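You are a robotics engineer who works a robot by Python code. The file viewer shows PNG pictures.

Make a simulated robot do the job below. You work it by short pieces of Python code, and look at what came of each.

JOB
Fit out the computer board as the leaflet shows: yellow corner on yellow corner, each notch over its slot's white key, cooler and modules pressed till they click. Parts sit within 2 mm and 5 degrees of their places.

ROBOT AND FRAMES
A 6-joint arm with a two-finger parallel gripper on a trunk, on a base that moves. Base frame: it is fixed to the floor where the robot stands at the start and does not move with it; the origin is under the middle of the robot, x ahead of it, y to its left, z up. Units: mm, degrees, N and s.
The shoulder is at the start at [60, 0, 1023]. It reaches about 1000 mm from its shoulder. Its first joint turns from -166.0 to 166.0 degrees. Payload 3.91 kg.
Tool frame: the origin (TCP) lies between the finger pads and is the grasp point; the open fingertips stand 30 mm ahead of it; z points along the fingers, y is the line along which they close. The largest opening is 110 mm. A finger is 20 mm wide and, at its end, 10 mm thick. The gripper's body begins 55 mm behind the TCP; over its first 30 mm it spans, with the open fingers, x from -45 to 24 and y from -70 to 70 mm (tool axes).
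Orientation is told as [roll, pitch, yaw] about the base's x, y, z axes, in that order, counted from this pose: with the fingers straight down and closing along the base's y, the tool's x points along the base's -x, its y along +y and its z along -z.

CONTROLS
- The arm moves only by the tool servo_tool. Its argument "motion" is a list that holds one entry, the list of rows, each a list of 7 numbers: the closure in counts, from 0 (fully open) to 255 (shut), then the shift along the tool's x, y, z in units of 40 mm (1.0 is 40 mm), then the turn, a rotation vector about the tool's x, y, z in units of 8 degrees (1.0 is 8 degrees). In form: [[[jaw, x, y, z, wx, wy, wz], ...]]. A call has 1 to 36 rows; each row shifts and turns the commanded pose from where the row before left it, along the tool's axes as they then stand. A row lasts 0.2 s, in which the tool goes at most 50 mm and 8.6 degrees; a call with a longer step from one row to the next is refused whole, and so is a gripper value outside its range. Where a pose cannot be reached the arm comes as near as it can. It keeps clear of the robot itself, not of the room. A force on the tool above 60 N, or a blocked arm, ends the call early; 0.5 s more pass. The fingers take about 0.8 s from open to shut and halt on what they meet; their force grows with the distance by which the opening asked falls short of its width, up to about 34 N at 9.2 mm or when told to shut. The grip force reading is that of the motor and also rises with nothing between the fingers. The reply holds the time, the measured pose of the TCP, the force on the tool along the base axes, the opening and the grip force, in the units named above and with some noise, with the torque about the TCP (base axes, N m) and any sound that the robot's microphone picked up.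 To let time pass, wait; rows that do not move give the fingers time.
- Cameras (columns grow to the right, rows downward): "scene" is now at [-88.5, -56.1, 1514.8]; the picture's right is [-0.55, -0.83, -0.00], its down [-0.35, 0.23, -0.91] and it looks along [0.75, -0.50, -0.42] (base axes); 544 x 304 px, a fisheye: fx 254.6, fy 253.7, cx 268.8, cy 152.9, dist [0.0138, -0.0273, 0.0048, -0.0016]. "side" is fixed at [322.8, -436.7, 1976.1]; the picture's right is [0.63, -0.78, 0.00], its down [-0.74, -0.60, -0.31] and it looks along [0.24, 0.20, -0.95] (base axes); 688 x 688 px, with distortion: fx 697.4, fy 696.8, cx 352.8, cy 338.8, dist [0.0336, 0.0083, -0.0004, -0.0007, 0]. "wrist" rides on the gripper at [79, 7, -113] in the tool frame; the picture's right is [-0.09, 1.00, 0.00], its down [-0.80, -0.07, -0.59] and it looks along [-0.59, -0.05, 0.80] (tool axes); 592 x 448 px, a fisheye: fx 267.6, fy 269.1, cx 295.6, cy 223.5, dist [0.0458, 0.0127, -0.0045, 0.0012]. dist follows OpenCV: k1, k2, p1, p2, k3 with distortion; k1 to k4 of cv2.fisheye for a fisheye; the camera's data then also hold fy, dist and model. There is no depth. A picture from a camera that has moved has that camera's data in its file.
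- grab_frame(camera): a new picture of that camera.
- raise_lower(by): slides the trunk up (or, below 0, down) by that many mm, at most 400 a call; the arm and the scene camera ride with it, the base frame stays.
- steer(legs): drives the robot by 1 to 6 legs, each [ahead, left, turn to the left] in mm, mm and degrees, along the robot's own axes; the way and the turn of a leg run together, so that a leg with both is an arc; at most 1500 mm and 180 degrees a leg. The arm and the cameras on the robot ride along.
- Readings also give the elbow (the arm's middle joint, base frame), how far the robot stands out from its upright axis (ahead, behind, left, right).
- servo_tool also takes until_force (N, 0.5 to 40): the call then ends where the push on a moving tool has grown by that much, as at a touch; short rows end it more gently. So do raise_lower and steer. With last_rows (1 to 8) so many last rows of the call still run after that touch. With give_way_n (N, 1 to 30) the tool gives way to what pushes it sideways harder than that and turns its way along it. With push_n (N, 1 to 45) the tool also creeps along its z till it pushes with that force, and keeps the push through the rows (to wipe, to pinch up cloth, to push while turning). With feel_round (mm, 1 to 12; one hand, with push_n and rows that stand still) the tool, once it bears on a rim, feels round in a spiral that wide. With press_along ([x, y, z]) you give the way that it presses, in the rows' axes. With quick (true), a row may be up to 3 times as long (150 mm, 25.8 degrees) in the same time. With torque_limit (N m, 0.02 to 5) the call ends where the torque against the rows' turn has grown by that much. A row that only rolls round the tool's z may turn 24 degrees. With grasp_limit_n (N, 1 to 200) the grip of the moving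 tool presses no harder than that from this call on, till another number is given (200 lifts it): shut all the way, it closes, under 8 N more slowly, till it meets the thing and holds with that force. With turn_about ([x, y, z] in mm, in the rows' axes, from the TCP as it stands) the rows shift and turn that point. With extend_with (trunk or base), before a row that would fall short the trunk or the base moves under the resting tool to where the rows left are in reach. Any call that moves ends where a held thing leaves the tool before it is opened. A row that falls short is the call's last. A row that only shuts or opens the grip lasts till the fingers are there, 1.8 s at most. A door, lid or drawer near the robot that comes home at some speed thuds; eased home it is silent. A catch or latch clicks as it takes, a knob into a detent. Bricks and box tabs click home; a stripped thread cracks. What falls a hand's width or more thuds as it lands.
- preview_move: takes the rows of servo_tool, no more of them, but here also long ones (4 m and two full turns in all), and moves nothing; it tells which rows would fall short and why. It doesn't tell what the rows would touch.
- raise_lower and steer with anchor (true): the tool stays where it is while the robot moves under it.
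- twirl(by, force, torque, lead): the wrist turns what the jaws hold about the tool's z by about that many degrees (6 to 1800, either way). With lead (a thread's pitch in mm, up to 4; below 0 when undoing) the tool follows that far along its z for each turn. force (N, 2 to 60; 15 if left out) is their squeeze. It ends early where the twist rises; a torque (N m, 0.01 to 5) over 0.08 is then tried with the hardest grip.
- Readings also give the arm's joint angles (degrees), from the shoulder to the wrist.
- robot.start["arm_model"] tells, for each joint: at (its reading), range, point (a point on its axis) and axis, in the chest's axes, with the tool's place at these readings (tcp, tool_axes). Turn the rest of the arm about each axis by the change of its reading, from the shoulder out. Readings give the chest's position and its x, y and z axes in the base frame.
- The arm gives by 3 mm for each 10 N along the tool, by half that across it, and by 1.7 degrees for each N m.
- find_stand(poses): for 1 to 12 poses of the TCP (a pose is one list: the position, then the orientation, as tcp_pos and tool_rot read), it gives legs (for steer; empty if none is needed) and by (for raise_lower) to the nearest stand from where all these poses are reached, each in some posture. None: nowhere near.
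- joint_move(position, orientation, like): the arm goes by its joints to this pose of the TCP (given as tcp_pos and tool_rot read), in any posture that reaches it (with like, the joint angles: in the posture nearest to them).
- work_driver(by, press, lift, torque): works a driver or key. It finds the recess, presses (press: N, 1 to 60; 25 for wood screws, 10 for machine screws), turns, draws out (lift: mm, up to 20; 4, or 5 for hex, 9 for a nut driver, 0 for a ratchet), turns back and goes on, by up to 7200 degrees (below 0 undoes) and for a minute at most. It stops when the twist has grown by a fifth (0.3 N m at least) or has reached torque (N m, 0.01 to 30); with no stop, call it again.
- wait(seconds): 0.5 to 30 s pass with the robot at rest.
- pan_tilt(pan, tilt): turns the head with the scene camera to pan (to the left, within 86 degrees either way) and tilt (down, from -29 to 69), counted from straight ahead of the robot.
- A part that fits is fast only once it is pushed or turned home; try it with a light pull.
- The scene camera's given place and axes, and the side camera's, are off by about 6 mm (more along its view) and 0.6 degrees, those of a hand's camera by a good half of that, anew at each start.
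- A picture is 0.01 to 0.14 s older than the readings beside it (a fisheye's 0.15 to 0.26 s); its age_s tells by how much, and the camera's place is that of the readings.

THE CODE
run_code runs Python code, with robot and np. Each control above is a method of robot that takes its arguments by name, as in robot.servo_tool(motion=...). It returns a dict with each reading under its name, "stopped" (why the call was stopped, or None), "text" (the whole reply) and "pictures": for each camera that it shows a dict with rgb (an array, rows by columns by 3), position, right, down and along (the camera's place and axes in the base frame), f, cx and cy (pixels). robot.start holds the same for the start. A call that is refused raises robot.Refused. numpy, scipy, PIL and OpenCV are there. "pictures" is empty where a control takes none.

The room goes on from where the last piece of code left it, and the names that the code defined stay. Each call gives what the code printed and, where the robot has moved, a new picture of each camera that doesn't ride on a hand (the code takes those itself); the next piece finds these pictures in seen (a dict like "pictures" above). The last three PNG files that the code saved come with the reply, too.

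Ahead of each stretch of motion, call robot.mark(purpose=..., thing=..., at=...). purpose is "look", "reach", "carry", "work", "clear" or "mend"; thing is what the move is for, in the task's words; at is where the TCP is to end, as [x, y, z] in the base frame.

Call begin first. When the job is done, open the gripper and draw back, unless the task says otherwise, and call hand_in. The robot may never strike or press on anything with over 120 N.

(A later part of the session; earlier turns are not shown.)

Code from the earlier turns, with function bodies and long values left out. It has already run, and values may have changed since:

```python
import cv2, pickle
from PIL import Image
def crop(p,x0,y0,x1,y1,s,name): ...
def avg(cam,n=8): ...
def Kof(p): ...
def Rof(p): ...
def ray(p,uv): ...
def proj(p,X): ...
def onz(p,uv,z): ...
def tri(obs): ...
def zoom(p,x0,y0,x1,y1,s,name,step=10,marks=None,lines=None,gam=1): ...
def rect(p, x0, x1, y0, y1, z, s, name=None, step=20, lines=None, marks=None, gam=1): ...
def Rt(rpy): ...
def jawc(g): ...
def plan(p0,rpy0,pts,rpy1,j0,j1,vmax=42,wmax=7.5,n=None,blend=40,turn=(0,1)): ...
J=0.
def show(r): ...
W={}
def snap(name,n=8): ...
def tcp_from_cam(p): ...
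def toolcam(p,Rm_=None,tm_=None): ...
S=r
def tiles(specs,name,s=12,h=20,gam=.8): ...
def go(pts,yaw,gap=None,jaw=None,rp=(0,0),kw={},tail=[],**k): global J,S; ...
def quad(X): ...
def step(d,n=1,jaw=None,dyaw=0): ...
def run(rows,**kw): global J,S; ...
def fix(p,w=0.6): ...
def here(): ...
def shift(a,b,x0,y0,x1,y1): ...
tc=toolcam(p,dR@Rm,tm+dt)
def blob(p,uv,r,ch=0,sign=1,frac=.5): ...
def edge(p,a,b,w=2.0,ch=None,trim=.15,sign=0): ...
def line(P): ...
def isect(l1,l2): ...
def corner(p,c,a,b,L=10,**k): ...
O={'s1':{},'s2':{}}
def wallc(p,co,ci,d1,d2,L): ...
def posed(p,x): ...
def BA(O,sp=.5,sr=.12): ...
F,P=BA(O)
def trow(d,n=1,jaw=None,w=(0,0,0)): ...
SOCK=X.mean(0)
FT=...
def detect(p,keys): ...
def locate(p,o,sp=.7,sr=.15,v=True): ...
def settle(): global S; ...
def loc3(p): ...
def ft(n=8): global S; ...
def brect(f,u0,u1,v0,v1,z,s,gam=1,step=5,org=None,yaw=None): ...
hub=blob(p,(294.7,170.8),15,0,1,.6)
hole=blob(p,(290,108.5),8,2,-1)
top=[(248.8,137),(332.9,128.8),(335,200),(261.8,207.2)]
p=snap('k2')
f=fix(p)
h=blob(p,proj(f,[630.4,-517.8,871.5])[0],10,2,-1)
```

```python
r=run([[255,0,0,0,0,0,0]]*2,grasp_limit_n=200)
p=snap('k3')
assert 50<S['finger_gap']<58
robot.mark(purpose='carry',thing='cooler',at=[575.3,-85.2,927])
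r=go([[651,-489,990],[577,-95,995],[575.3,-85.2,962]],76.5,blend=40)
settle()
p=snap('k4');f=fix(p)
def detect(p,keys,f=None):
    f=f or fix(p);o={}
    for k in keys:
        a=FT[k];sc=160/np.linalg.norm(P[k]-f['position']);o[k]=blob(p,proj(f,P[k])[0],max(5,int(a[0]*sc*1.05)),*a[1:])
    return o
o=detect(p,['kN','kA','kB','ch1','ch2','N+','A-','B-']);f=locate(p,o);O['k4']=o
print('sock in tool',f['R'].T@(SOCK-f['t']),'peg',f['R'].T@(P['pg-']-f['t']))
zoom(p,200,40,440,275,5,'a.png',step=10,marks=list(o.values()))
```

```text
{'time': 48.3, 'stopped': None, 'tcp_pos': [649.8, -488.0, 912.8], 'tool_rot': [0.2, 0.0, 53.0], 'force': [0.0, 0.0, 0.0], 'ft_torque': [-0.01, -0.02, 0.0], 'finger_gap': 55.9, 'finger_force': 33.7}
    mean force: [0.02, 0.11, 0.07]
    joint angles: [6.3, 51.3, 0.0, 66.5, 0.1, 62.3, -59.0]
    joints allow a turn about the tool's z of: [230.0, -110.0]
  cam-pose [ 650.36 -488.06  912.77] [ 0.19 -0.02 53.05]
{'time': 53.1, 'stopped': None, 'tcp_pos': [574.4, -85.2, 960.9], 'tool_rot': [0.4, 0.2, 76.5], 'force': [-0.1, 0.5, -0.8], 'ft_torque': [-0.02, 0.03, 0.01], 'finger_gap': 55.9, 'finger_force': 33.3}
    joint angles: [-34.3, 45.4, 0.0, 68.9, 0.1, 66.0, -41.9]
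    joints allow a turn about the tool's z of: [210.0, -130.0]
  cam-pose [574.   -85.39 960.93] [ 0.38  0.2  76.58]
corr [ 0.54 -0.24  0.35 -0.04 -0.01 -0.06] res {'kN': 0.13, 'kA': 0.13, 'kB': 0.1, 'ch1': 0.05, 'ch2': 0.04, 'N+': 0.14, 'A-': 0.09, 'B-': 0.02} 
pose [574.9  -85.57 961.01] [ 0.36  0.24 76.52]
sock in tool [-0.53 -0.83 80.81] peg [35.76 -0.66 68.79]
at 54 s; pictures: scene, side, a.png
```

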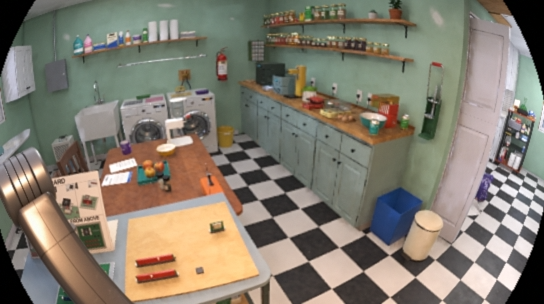

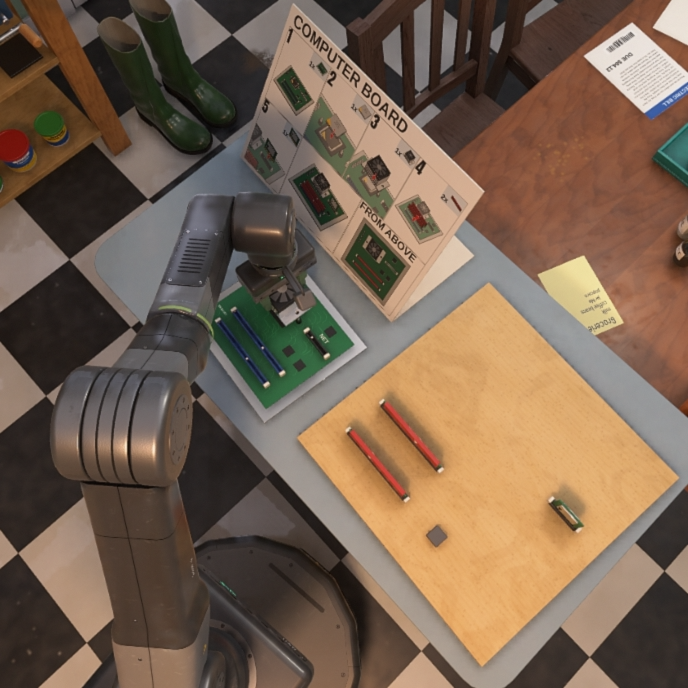

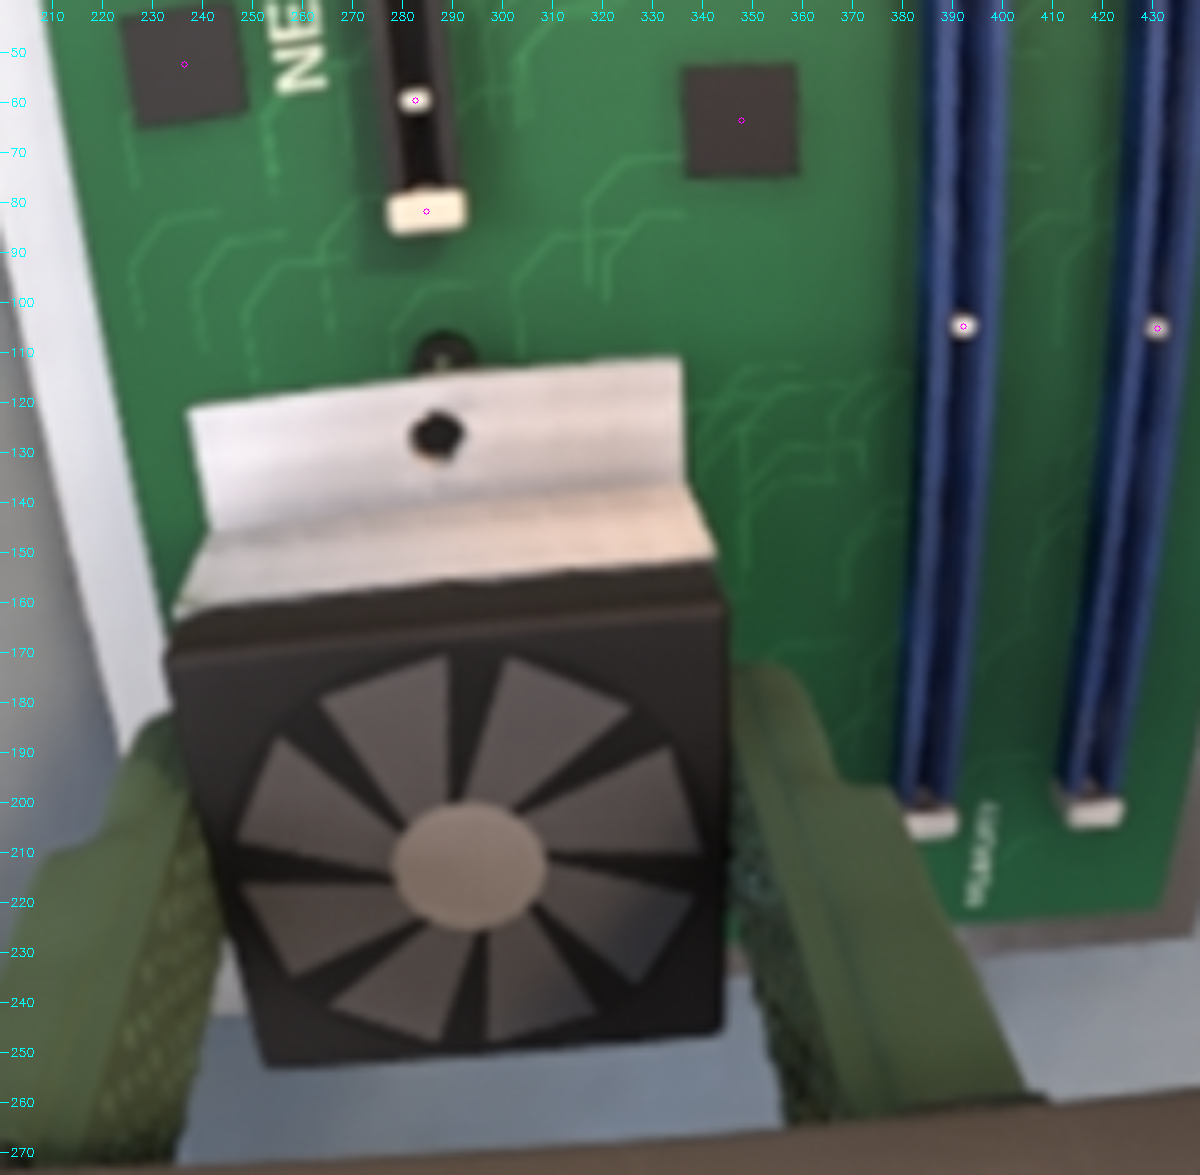

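```python
a=corner(p,(237.2,121.2),(270,116.5),(242,146),L=20,ch=0);b=corner(p,(335.5,111.3),(300,113.5),(336.5,136),L=20,ch=0)
h=blob(p,(287.3,127),9,2,-1,.3);hb=blob(p,(293.4,212.6),20,0,1,.6);print(a,b,h,hb)
for z in (40,41,42,43):
    X=onz(tc,[a,b,h],z);print(z,X.round(2).tolist(),np.linalg.norm(X[0]-X[1]),np.degrees(np.arctan2(X[1,0]-X[0,0],X[1,1]-X[0,1])))
for z in (7,8,9,10): print(onz(tc,hb,z));quad(onz(tc,[(232.2,171),(345.3,160),(344.3,246.2),(252.6,253.4)],z))
print(onz(locate(W['s8'],O['s8'],v=False),[blob(W['s8'],(299.3,130.7),5),blob(W['s8'],(308.4,207.2),4)],892.4))
```

```text
[236.91 121.1 ] [335.75 110.98] (np.float64(286.9712950776342), np.float64(126.9633321186047)) (np.float64(293.45133308449704), np.float64(212.46891256124874))
40 [[43.39, -28.06, 40.0], [43.84, 27.39, 40.0], [36.7, -0.34, 40.0]] 55.45583932281872 0.4690566790455143
41 [[43.15, -28.31, 41.0], [43.61, 27.52, 41.0], [36.41, -0.4, 41.0]] 55.82902801274348 0.46905667904550385
42 [[42.91, -28.55, 42.0], [43.37, 27.65, 42.0], [36.13, -0.46, 42.0]] 56.20221670266823 0.46905667904550086
43 [[42.67, -28.8, 43.0], [43.14, 27.77, 43.0], [35.85, -0.52, 43.0]] 56.575405392593 0.469056679045505
[[0.88 0.22 7.  ]]
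c [1.21 0.25 7.  ] sides [53.32 54.01 53.2  53.99] ang [89.71 89.25 89.73 89.11]
[[0.21 0.15 8.  ]]
c [0.54 0.18 8.  ] sides [53.78 54.47 53.66 54.46] ang [89.71 89.25 89.73 89.11]
[[-0.47  0.08  9.  ]]
c [-0.13  0.11  9.  ] sides [54.25 54.94 54.12 54.92] ang [89.71 89.25 89.73 89.11]
[[-1.14  0.01 10.  ]]
c [-0.8   0.04 10.  ] sides [54.71 55.41 54.58 55.39] ang [89.71 89.25 89.73 89.11]
[[ 566.91 -120.37  892.4 ]
 [ 583.81  -51.88  892.4 ]]
at 54 s; pictures: none, as the robot has not moved
```

```python
def gof(f,pts,rpy,n=3,kw={},tail=[],**k):
    rows=plan(f['t'],f['rpy'],pts,rpy,J,J,n=n,**k)+tail
    return run(rows,**kw)
rpy=[0.15,0,75.8];HOLE=np.array([35.9,-0.43,41.5]);PEG=np.array([566.85,-120.4,892])
T=PEG-Rt(rpy)@HOLE;print(T)
r=gof(f,[[T[0],T[1],943]],rpy)
settle()
p=snap('k5');KS=['kN','kA','kB','ch1','ch2','N+','A-','B-'];o=detect(p,KS);f=locate(p,o);O['k5']=o
print('peg in tool',f['R'].T@(PEG-f['t']),'sock',f['R'].T@(SOCK-f['t']))
zoom(p,225,85,355,175,9,'a.png',step=10)
```

```text
[575.35 -85.52 933.5 ]
{'time': 54.5, 'stopped': None, 'tcp_pos': [576.1, -86.8, 944.6], 'tool_rot': [-0.4, 0.0, 75.9], 'force': [0.0, 0.5, -0.9], 'ft_torque': [-0.01, 0.02, 0.0], 'finger_gap': 55.9, 'finger_force': 33.5}
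    joint angles: [-34.3, 46.5, 0.0, 70.0, -0.3, 63.2, -41.2]
    joints allow a turn about the tool's z of: [210.0, -130.0]
  cam-pose [575.87 -86.31 944.33] [-0.33 -0.03 75.99]
corr [-0.24  0.63 -0.03  0.02  0.02 -0.03] res {'kN': 0.23, 'kA': 0.19, 'kB': 0.19, 'ch1': 0.04, 'ch2': 0.08, 'N+': 0.28, 'A-': 0.07, 'B-': 0.12} 
pose [575.54 -85.67 944.65] [-0.31 -0.05 75.96]
peg in tool [35.85  0.29 52.62] sock [-0.08  0.67 64.45]
at 55 s; pictures: scene, side, a.png
```

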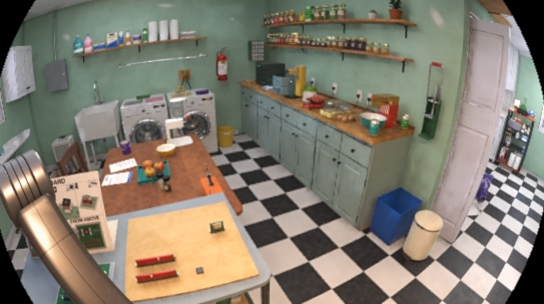

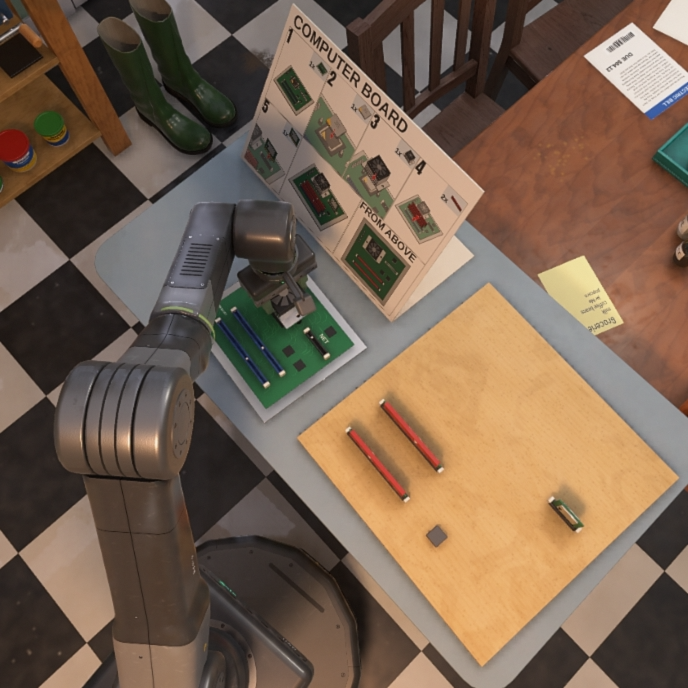

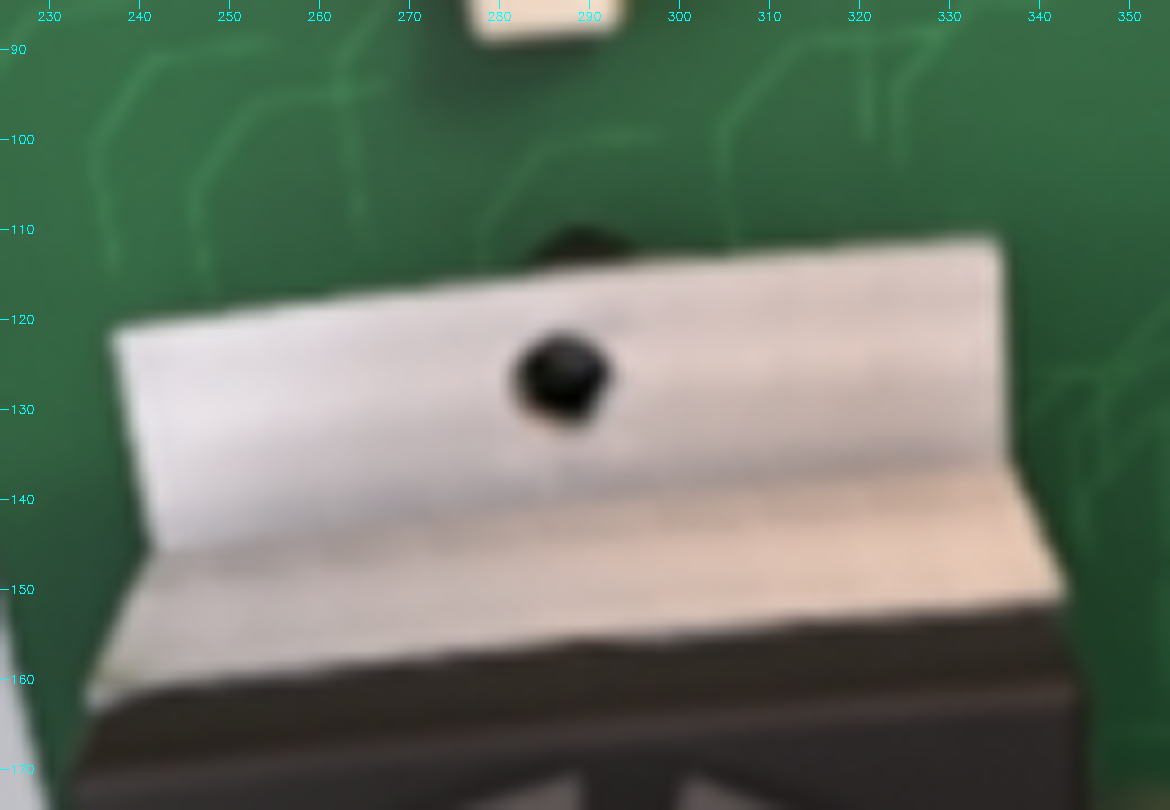

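```python
r=run(trow([0,0.6,3],2)+trow([0,0,18],12),until_force=5)
settle();print(S['force'],S['ft_torque'])
p=snap('k6');o=detect(p,KS);f=locate(p,o);O['k6']=o
print('peg in tool',f['R'].T@(PEG-f['t']),'sock',f['R'].T@(SOCK-f['t']))
zoom(p,225,85,355,175,9,'a.png',step=10)
```

```text
{'time': 57.3, 'stopped': "stopped in row 9: the force on the tool changed by as much as was asked; the commanded pose now lies on the row's line, as far along as the tool got", 'tcp_pos': [573.4, -86.1, 935.4], 'tool_rot': [-0.4, 0.0, 75.9], 'force': [0.0, -0.6, -0.2], 'ft_torque': [0.02, -0.01, 0.0], 'finger_gap': 55.9, 'finger_force': 33.8}
    joint angles: [-34.4, 47.0, 0.0, 70.7, -0.3, 61.9, -41.2]
    joints allow a turn about the tool's z of: [210.0, -130.0]
    stopped in row 9: the force on the tool changed by as much as was asked; the commanded pose now lies on the row's line, as far along as the tool got
  cam-pose [573.41 -85.61 935.04] [-0.35 -0.05 75.99]
[0.9, -1.0, 0.1] [0.03, -0.02, -0.03]
corr [ 0.38 -0.47  0.29 -0.03  0.01 -0.03] res {'kN': 0.13, 'kA': 0.04, 'kB': 0.09, 'ch1': 0.11, 'ch2': 0.02, 'N+': 0.38, 'A-': 0.09, 'B-': 0.13} 
pose [573.77 -86.09 935.33] [-0.36 -0.02 75.96]
peg in tool [34.98 -1.34 43.33] sock [-0.95 -0.95 55.14]
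at 58 s; pictures: scene, side, a.png
```

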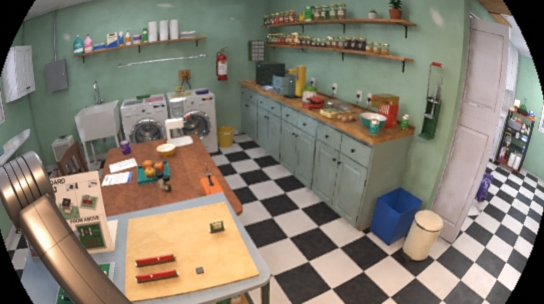

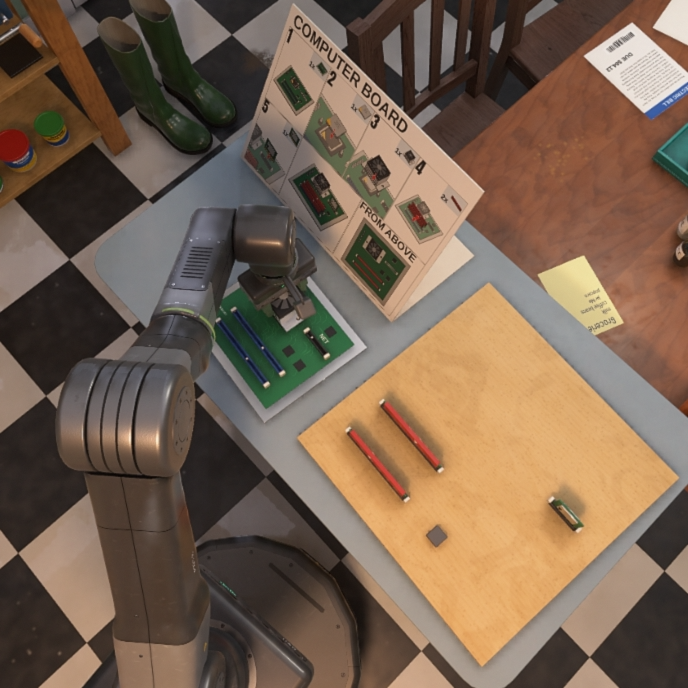

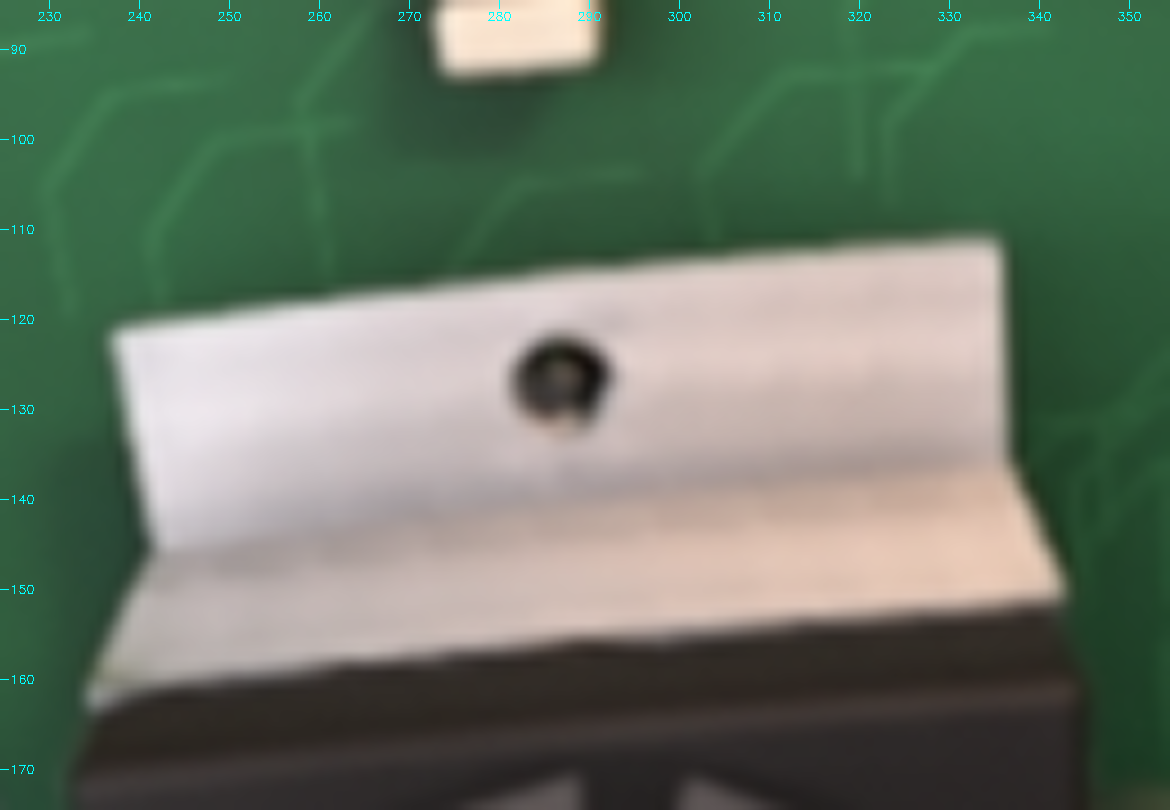

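```python
r=run(trow([-0.8,-0.6,0],2)+trow([0,0,12],10),until_force=8)
settle();print(S['force'],S['ft_torque'])
p=snap('k7');o=detect(p,KS);f=locate(p,o);O['k7']=o
print('peg in tool',f['R'].T@(PEG-f['t']),'sock',f['R'].T@(SOCK-f['t']))
zoom(p,225,85,355,175,9,'a.png',step=10)
```

```text
{'time': 60.3, 'stopped': None, 'tcp_pos': [576.6, -84.6, 926.1], 'tool_rot': [-0.1, 0.0, 76.1], 'force': [2.0, -0.1, 4.7], 'ft_torque': [0.04, 0.34, -0.03], 'finger_gap': 55.9, 'finger_force': 34.1}
    joint angles: [-34.4, 48.1, 0.0, 70.4, 0.0, 61.4, -41.3]
    joints allow a turn about the tool's z of: [210.0, -130.0]
    heard: snap
  cam-pose [575.78 -84.66 926.11] [-0.08 -0.01 76.14]
[1.1, -0.6, 6.1] [0.06, 0.2, 0.02]
corr [-0.32  0.2   0.09 -0.04 -0.   -0.07] res {'kN': 0.29, 'kA': 0.1, 'kB': 0.08, 'ch1': 0.05, 'ch2': 0.04, 'N+': 0.15, 'A-': 0.09, 'B-': 0.07} 
pose [575.47 -84.45 926.2 ] [-0.03  0.03 76.01]
peg in tool [36.95 -0.31 34.22] sock [ 1.01 -0.01 46.01]
at 61 s; pictures: scene, side, a.png
```

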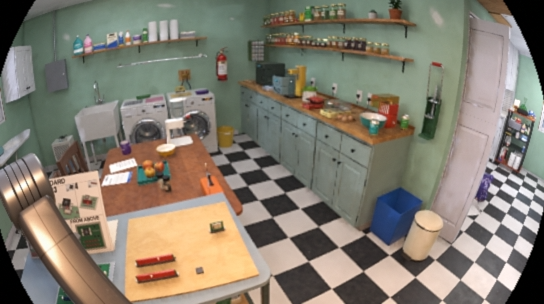

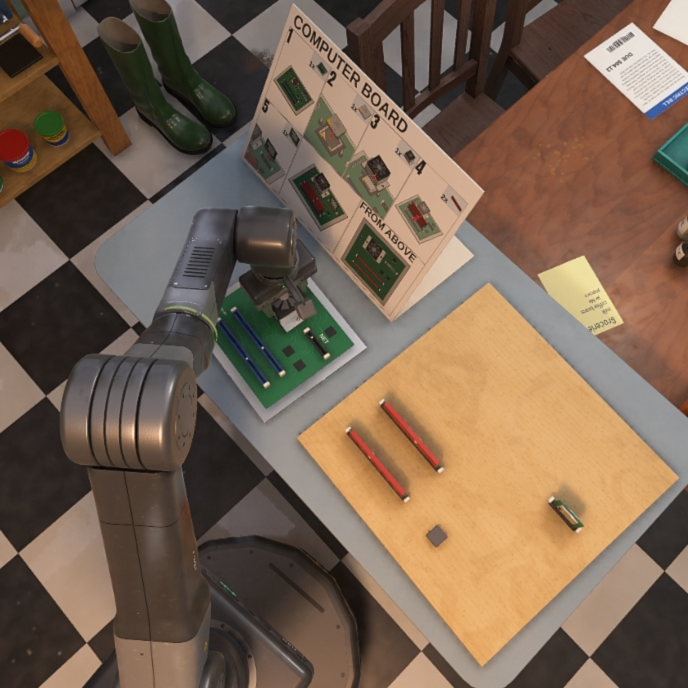

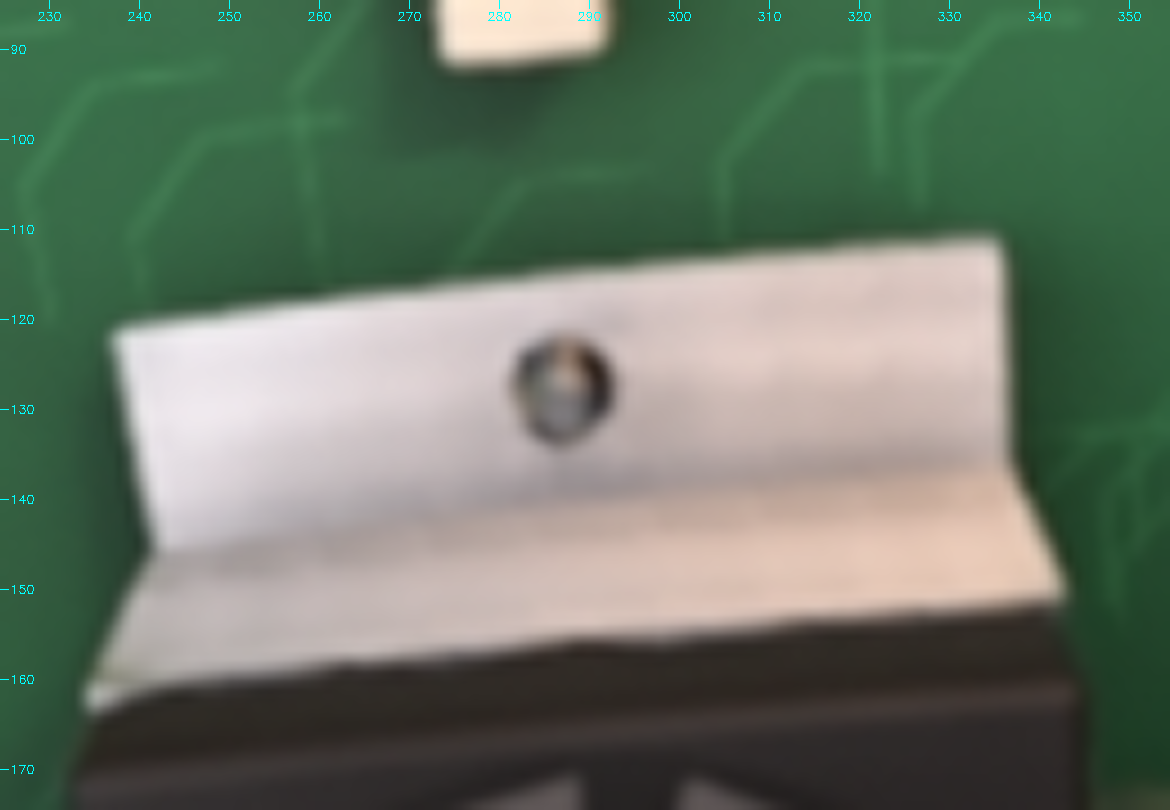

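```python
robot.mark(purpose='work',thing='cooler',at=[575.4,-85,925.5])
r=run(trow([0.3,0,5],4)+trow([0,0,0],2),until_force=20)
p=snap('k8');o=detect(p,KS);f=locate(p,o)
print(shift(W['k7'],p,250,150,335,240))
```

```text
{'time': 62.2, 'stopped': None, 'tcp_pos': [576.5, -84.6, 926.0], 'tool_rot': [-0.2, -0.1, 76.1], 'force': [1.7, 0.1, 17.7], 'ft_torque': [-0.03, 0.25, 0.03], 'finger_gap': 55.9, 'finger_force': 33.6}
    mean force: [2.03, -0.35, 17.85]
    joint angles: [-34.4, 48.2, 0.0, 70.4, -0.1, 61.2, -41.3]
    joints allow a turn about the tool's z of: [210.0, -130.0]
  cam-pose [576.11 -84.63 926.  ] [-0.2  -0.11 76.15]
corr [-0.72  0.1   0.23 -0.04  0.01 -0.08] res {'kN': 0.14, 'kA': 0.09, 'kB': 0.09, 'ch1': 0.03, 'ch2': 0.06, 'N+': 0.09, 'A-': 0.14, 'B-': 0.05} 
pose [575.39 -84.52 926.23] [-0.19 -0.07 76.07]
(array([-0.05,  0.14]), 0.99949468926657)
at 62 s; pictures: scene, side
```

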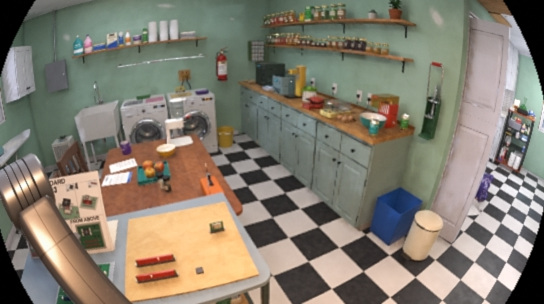

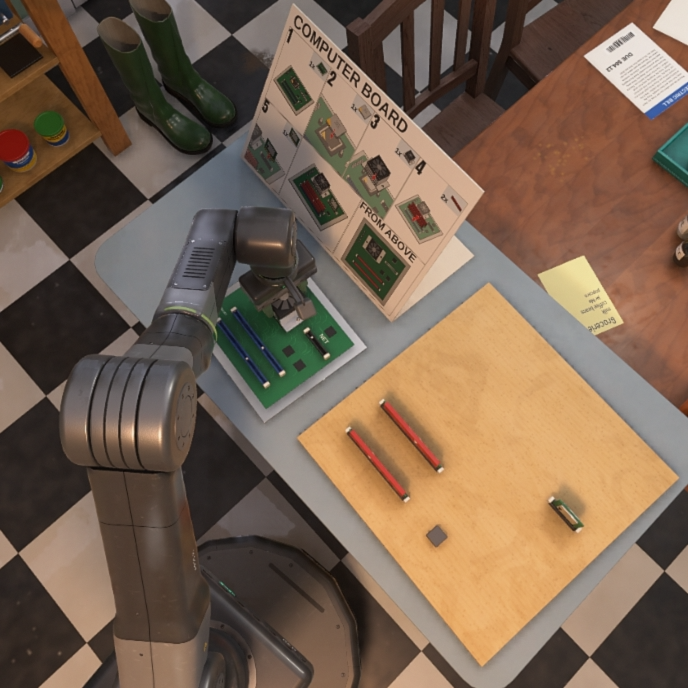

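```python
r=run(trow([0,0,-7.5],4)+trow([0,0,0],3))
p=snap('k9');o=detect(p,KS);f=locate(p,o)
print(shift(W['k7'],p,250,150,335,240))
```

```text
{'time': 63.7, 'stopped': None, 'tcp_pos': [576.5, -84.6, 926.0], 'tool_rot': [-0.2, -0.1, 76.1], 'force': [3.7, 1.0, -1.2], 'ft_torque': [0.02, 0.07, 0.03], 'finger_gap': 55.9, 'finger_force': 33.9}
    mean force: [3.15, 0.77, -0.44]
    joint angles: [-34.4, 47.9, 0.0, 70.7, -0.1, 61.1, -41.3]
    joints allow a turn about the tool's z of: [210.0, -130.0]
  cam-pose [576.11 -84.63 926.  ] [-0.2  -0.11 76.15]
corr [-0.72  0.1   0.23 -0.04  0.   -0.08] res {'kN': 0.14, 'kA': 0.05, 'kB': 0.08, 'ch1': 0.05, 'ch2': 0.07, 'N+': 0.07, 'A-': 0.14, 'B-': 0.06} 
pose [575.4  -84.53 926.24] [-0.2  -0.08 76.07]
(array([-0.06,  0.16]), 0.9995037225489463)
at 64 s; pictures: scene, side
```

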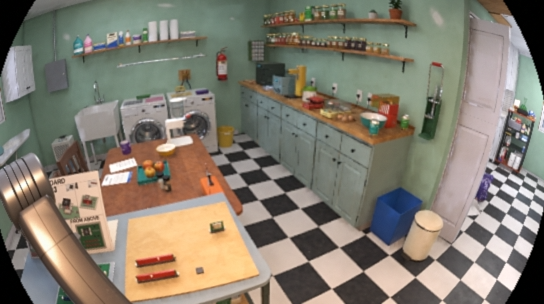

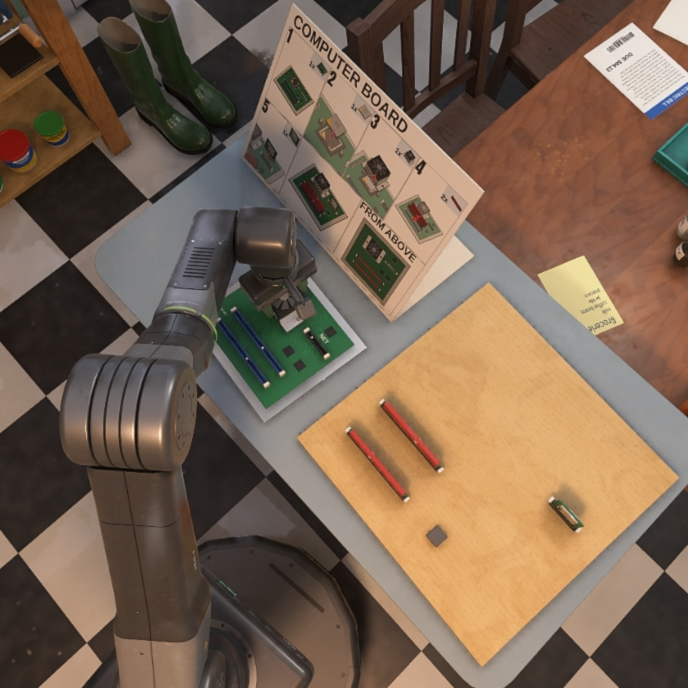

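```python
r=run(trow([0,-0.3,-1.5],1)+trow([0,0,0],3))
p=snap('k10');o=detect(p,KS);f=locate(p,o)
print(shift(W['k7'],p,250,150,335,240),shift(W['k9'],p,20,80,120,250))
```

```text
{'time': 64.6, 'stopped': None, 'tcp_pos': [576.5, -84.6, 926.0], 'tool_rot': [-0.2, -0.1, 76.1], 'force': [3.1, 1.6, -4.8], 'ft_torque': [0.06, 0.02, 0.07], 'finger_gap': 55.9, 'finger_force': 34.0}
    mean force: [2.57, 1.62, -4.39]
    joint angles: [-34.4, 47.9, 0.0, 70.8, -0.1, 61.0, -41.3]
    joints allow a turn about the tool's z of: [210.0, -130.0]
  cam-pose [576.11 -84.62 926.01] [-0.19 -0.12 76.15]
corr [-0.71  0.09  0.21 -0.03  0.01 -0.07] res {'kN': 0.13, 'kA': 0.04, 'kB': 0.06, 'ch1': 0.04, 'ch2': 0.07, 'N+': 0.07, 'A-': 0.13, 'B-': 0.04} 
pose [575.4  -84.53 926.22] [-0.19 -0.08 76.08]
(array([-0.04,  0.14]), 0.9994792604490579) (array([-0.04,  0.02]), 0.9996864770334344)
at 65 s; pictures: scene, side
```

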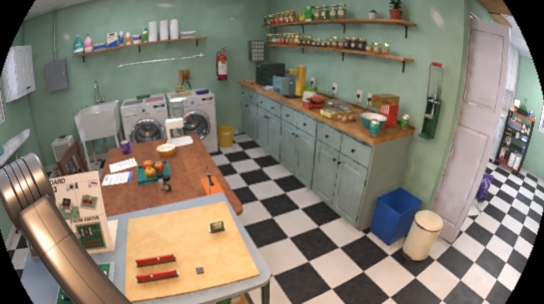

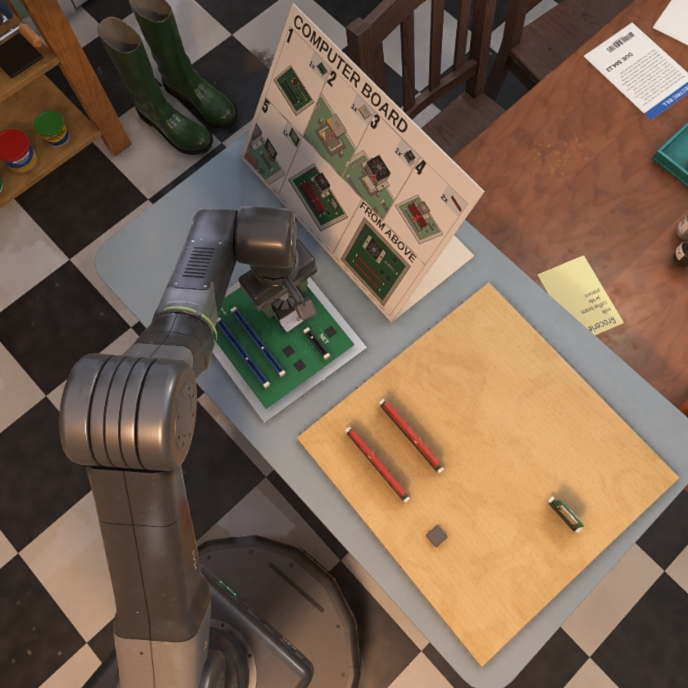

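```python
side1=avg('side')
E={k:blob(side1,uv,6,2) for k,uv in dict(M1p=(381.3,401.5),M1m=(439.7,469.2),M2p=(348,429),M2m=(406,498.8),Np=(550.9,499),Nm=(578.3,529.1)).items()}
HC={}
for k in ('M1','M2','N'):
    X=onz(side1,[E[k+'p'],E[k+'m']],882);d=X[0]-X[1];HC[k]=(X.mean(0),np.degrees(np.arctan2(d[1],d[0])));print(k,X.tolist(),HC[k],np.linalg.norm(d))
robot.mark(purpose='clear',thing='cooler',at=[575,-85,985])
r=run(trow([0,0,0],2,jaw=jawc(68)))
c,yw=HC['M1']
robot.mark(purpose='reach',thing='first memory module',at=[float(c[0]),float(c[1]),915])
t,rp=here()
rows=plan(t,rp,[[t[0],t[1],990],[c[0],c[1]+10,990],[c[0],c[1],965]],[0,0,yw],J,J,blend=30)
for i,row in enumerate(rows):
    if i>=6: row[0]=jawc(30)
r=run(rows)
settle()
p=snap('m1');f=fix(p)
zoom(p,190,10,420,275,4.5 and 5,'a.png',step=10)
```

```text
M1 [[547.768863584669, -313.4570802081613, 882.0], [520.0038595343682, -452.0525844552099, 882.0]] (array([ 533.89, -382.75,  882.  ]), np.float64(78.67182203958187)) 141.34924565559905
M2 [[478.7864243031421, -299.77753715785775, 882.0], [451.458966539926, -438.33828507203816, 882.0]] (array([ 465.12, -369.06,  882.  ]), np.float64(78.84310328768602)) 141.22985098886642
N [[590.993320479021, -609.6055302793148, 882.0], [579.2849317496239, -666.8049644000071, 882.0]] (array([ 585.14, -638.21,  882.  ]), np.float64(78.4316927459416)) 58.38545735340336
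{'time': 66.0, 'stopped': None, 'tcp_pos': [574.6, -85.7, 925.5], 'tool_rot': [-0.2, 0.0, 76.1], 'force': [-0.6, 0.2, 0.1], 'ft_torque': [-0.01, 0.01, 0.0], 'finger_gap': 68.0, 'finger_force': 0.0}
    mean force: [-0.13, 0.62, -0.36]
    joint angles: [-34.3, 48.0, 0.0, 70.7, -0.1, 61.2, -41.4]
    joints allow a turn about the tool's z of: [210.0, -130.0]
  cam-pose [574.95 -85.36 926.12] [-0.16 -0.01 76.13]
{'time': 70.0, 'stopped': None, 'tcp_pos': [533.1, -382.5, 965.8], 'tool_rot': [0.1, -0.2, 78.1], 'force': [-0.1, -0.3, 0.0], 'ft_torque': [0.01, -0.03, 0.02], 'finger_gap': 29.7, 'finger_force': 0.1}
    joint angles: [-5.0, 33.1, 0.0, 90.2, 0.2, 56.8, -73.0]
    joints allow a turn about the tool's z of: [240.0, -100.0]
  cam-pose [ 532.73 -382.42  965.76] [ 0.15 -0.18 78.15]
at 70 s; pictures: scene, side, a.png
```

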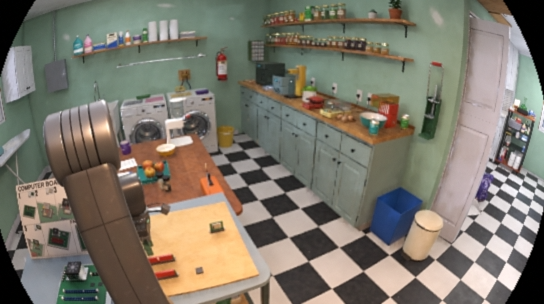

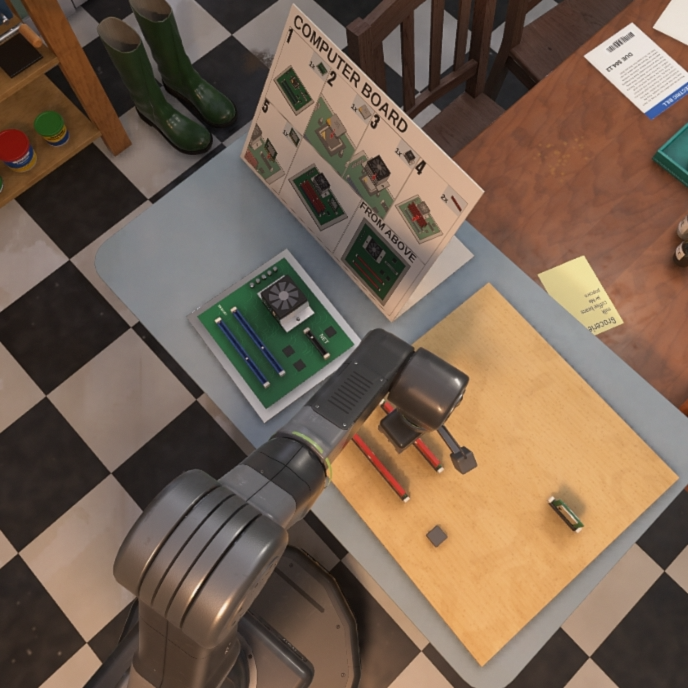

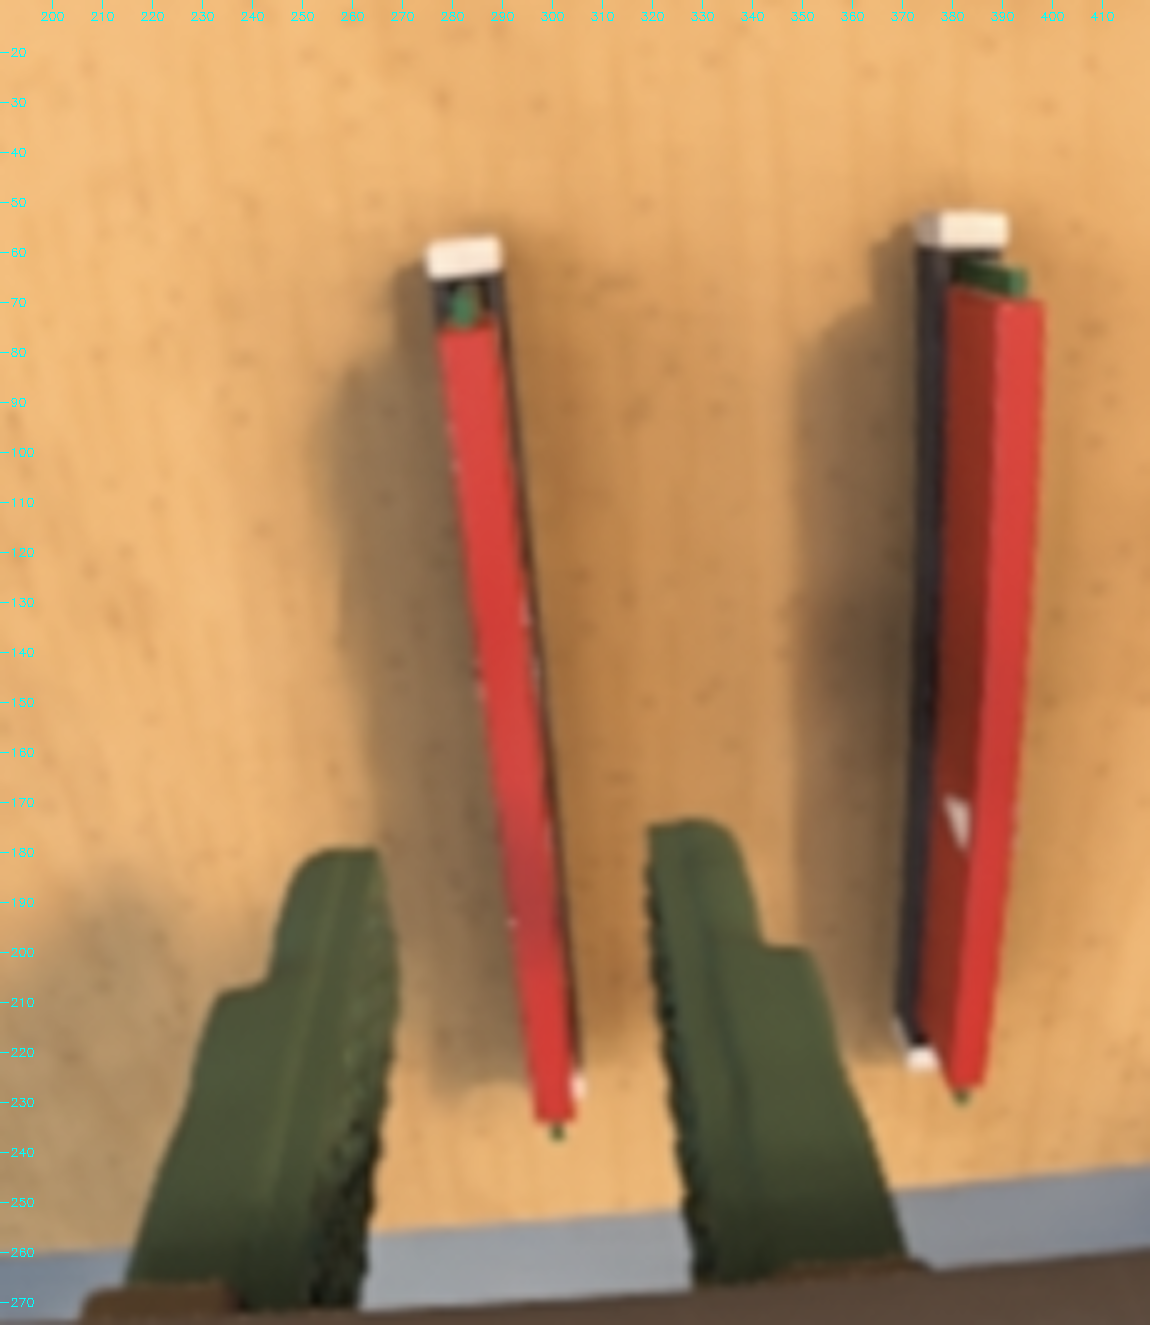

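```python
for z in (877,879,881):
    X=onz(f,[(384.5,55.5),(374,221.5),(282.4,61)],z);print(z,X.round(1).tolist(),X[:2].mean(0),np.linalg.norm(X[0]-X[1]))
for z in (898,900,902,904):
    for a,b in (((283,75.3),(300.3,233.6)),((393.6,69.5),(382.7,226.6))):
        X=onz(f,[a,b],z);d=X[1]-X[0];print(z,X.mean(0),np.linalg.norm(d),np.degrees(np.arctan2(d[1],d[0])))
    print('w',np.linalg.norm(np.diff(onz(f,[(277.2,76),(288.8,74.8)],z),axis=0)))
def face(f,c,yaw,off,l,z0,z1,s,gam=.8):
    a=np.radians(yaw);e=np.array([np.cos(a),np.sin(a),0]);n=np.array([np.sin(a),-np.cos(a),0])
    Z,L=np.meshgrid(np.arange(z1,z0,-1/s),np.arange(l,-l,-1/s),indexing='ij')
    X=np.array([c[0],c[1],0])+n*off+L.reshape(-1,1)*e+Z.reshape(-1,1)*[0,0,1]
    uv=proj(f,X).reshape(Z.shape+(2,)).astype(np.float32);im=cv2.remap(f['rgb'],uv[...,0],uv[...,1],cv2.INTER_CUBIC);im=(255*(im/255.)**gam).astype(np.uint8)
    for x in range(-int(l)//10*10,int(l),10):
        r=int((l-x)*s);cv2.line(im,(r,0),(r,8),(0,255,255),1);cv2.putText(im,str(x),(r-10,20),0,.4,(0,255,255),1)
    for z in range(int(z0)//10*10+10,int(z1),10):
        r=int((z1-z)*s);cv2.line(im,(0,r),(8,r),(0,255,255),1);cv2.putText(im,str(z),(10,r+4),0,.4,(0,255,255),1)
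    return im
c2_=onz(f,[(393.6,69.5),(382.7,226.6)],901).mean(0)
Image.fromarray(face(f,c2_,78.7,3.7,80,855,915,8)).save('a.png')
f8=locate(W['s8'],O['s8'],v=False)
Image.fromarray(brect(f8,-120,20,-135,55,885,7,step=10)).save('b.png')
fk=locate(W['k7'],O['k7'],v=False)
Image.fromarray(brect(fk,-120,-55,-105,55,885,8,step=10)).save('c.png')
```

```text
877 [[449.3, -438.4, 877.0], [479.6, -298.9, 877.0], [519.0, -452.1, 877.0]] [ 464.43 -368.61  877.  ] 142.74906159805073
879 [[449.9, -438.6, 879.0], [479.9, -300.5, 879.0], [518.9, -452.2, 879.0]] [ 464.87 -369.52  879.  ] 141.29855208205223
881 [[450.5, -438.8, 881.0], [480.2, -302.1, 881.0], [518.8, -452.2, 881.0]] [ 465.32 -370.43  881.  ] 139.84804256605366
898 [ 532.71 -382.94  898.  ] 124.83986394454605 78.50037756167492
898 [ 463.56 -369.37  898.  ] 124.81060661104527 78.67712317573805
w 7.2340499887011855
900 [ 532.43 -383.8   900.  ] 123.41982598900394 78.5003775616749
900 [ 464.07 -370.38  900.  ] 123.39090145403992 78.67712317573805
w 7.15176356806857
902 [ 532.15 -384.65  902.  ] 121.99978803346185 78.50037756167492
902 [ 464.57 -371.39  902.  ] 121.97119629703457 78.67712317573805
w 7.069477147436177
904 [ 531.87 -385.51  904.  ] 120.57975007791973 78.50037756167488
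904 [ 465.08 -372.4   904.  ] 120.55149114002921 78.67712317573805
w 6.987190726803561
at 70 s; pictures: a.png, b.png, c.png
```

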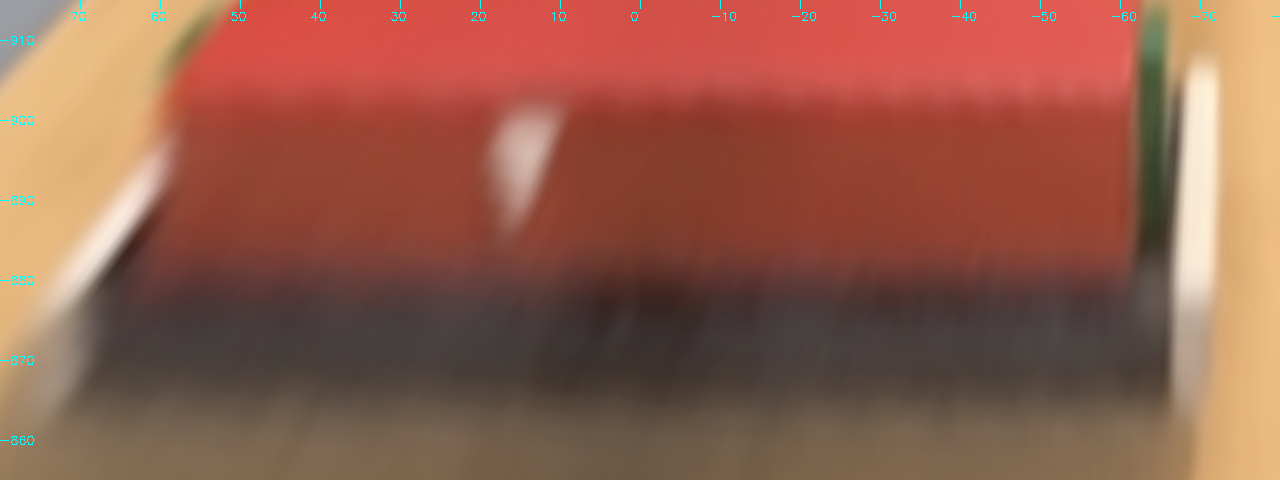

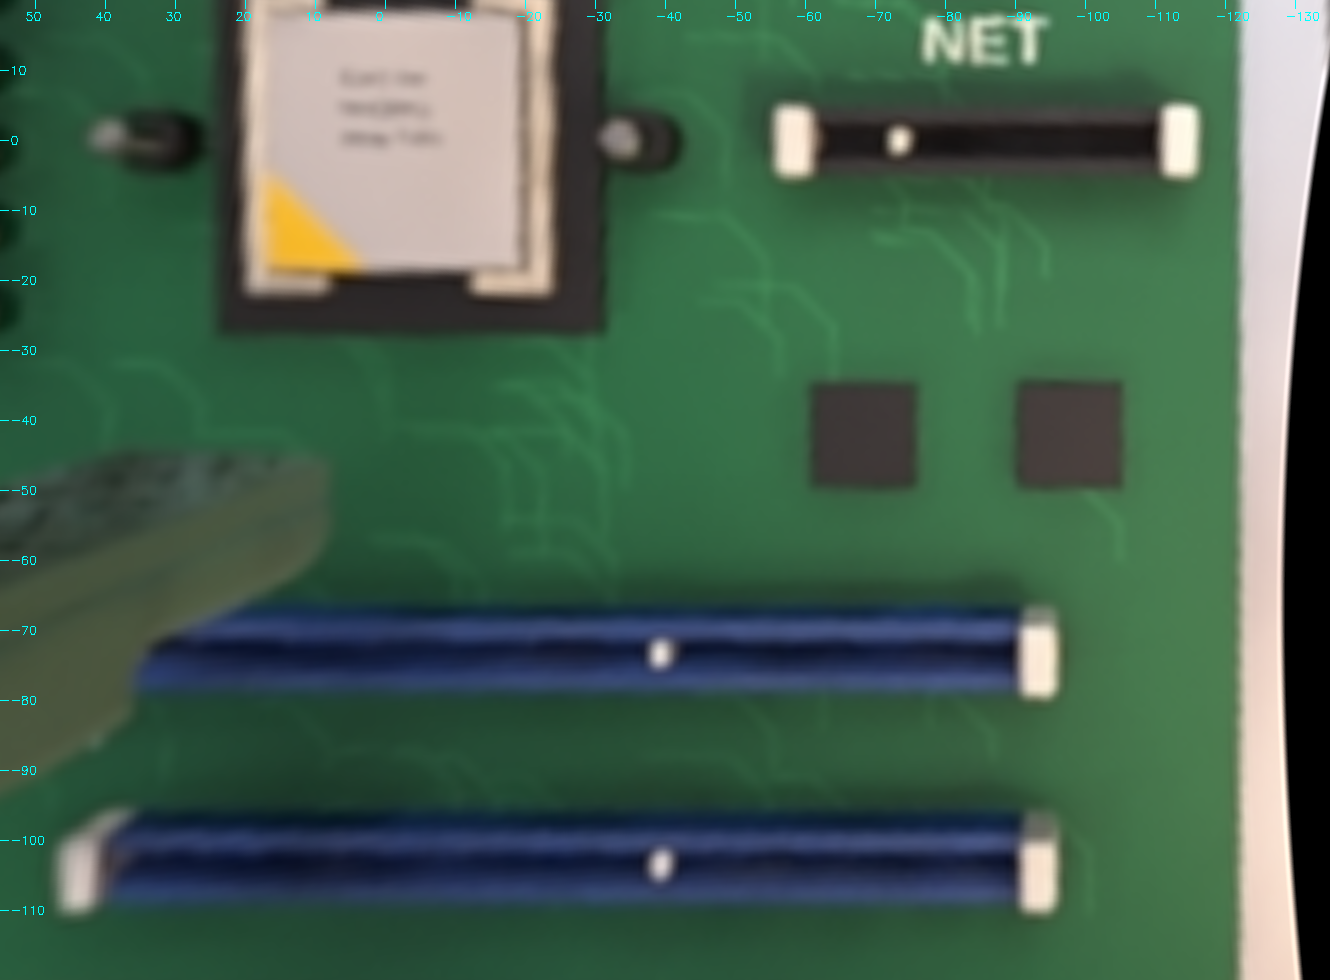

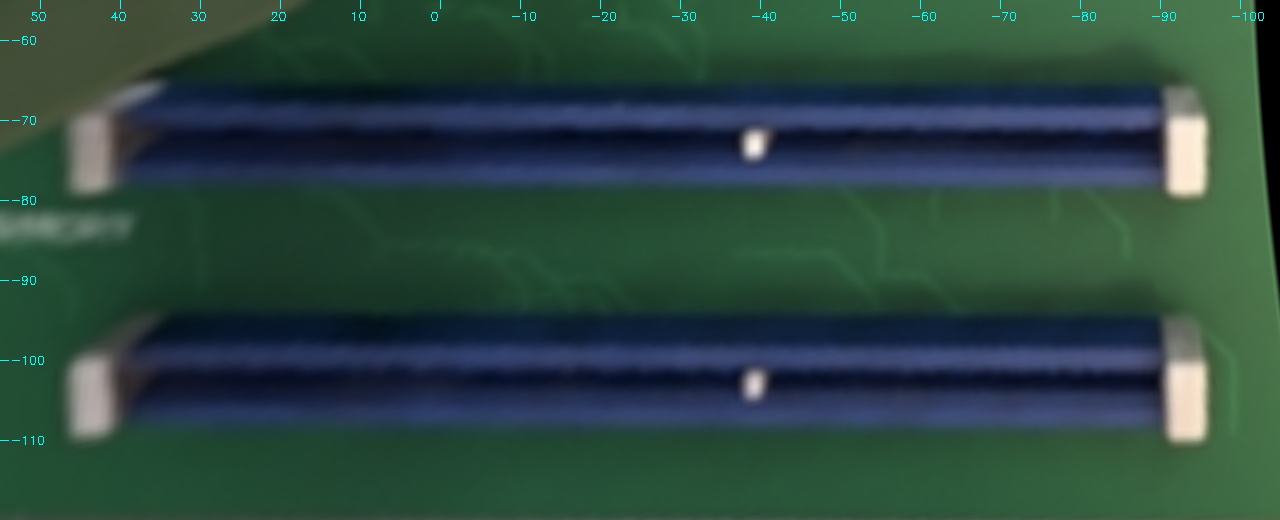

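```python
r=go([[532.5,-383.5,914.5]],78.5,gap=20,n=4)
settle()
p=snap('m2');f=fix(p)
zoom(p,220,30,460,275,5,'a.png',step=10)
```

```text
{'time': 71.6, 'stopped': None, 'tcp_pos': [532.0, -383.5, 913.1], 'tool_rot': [-0.1, 0.1, 78.7], 'force': [0.9, 0.2, -1.1], 'ft_torque': [0.01, -0.01, -0.01], 'finger_gap': 20.4, 'finger_force': 0.0}
    joint angles: [-5.0, 38.0, 0.0, 92.8, -0.2, 49.1, -73.3]
    joints allow a turn about the tool's z of: [240.0, -100.0]
  cam-pose [ 531.47 -383.31  913.72] [-0.11  0.05 78.8 ]
at 72 s; pictures: scene, side, a.png
```

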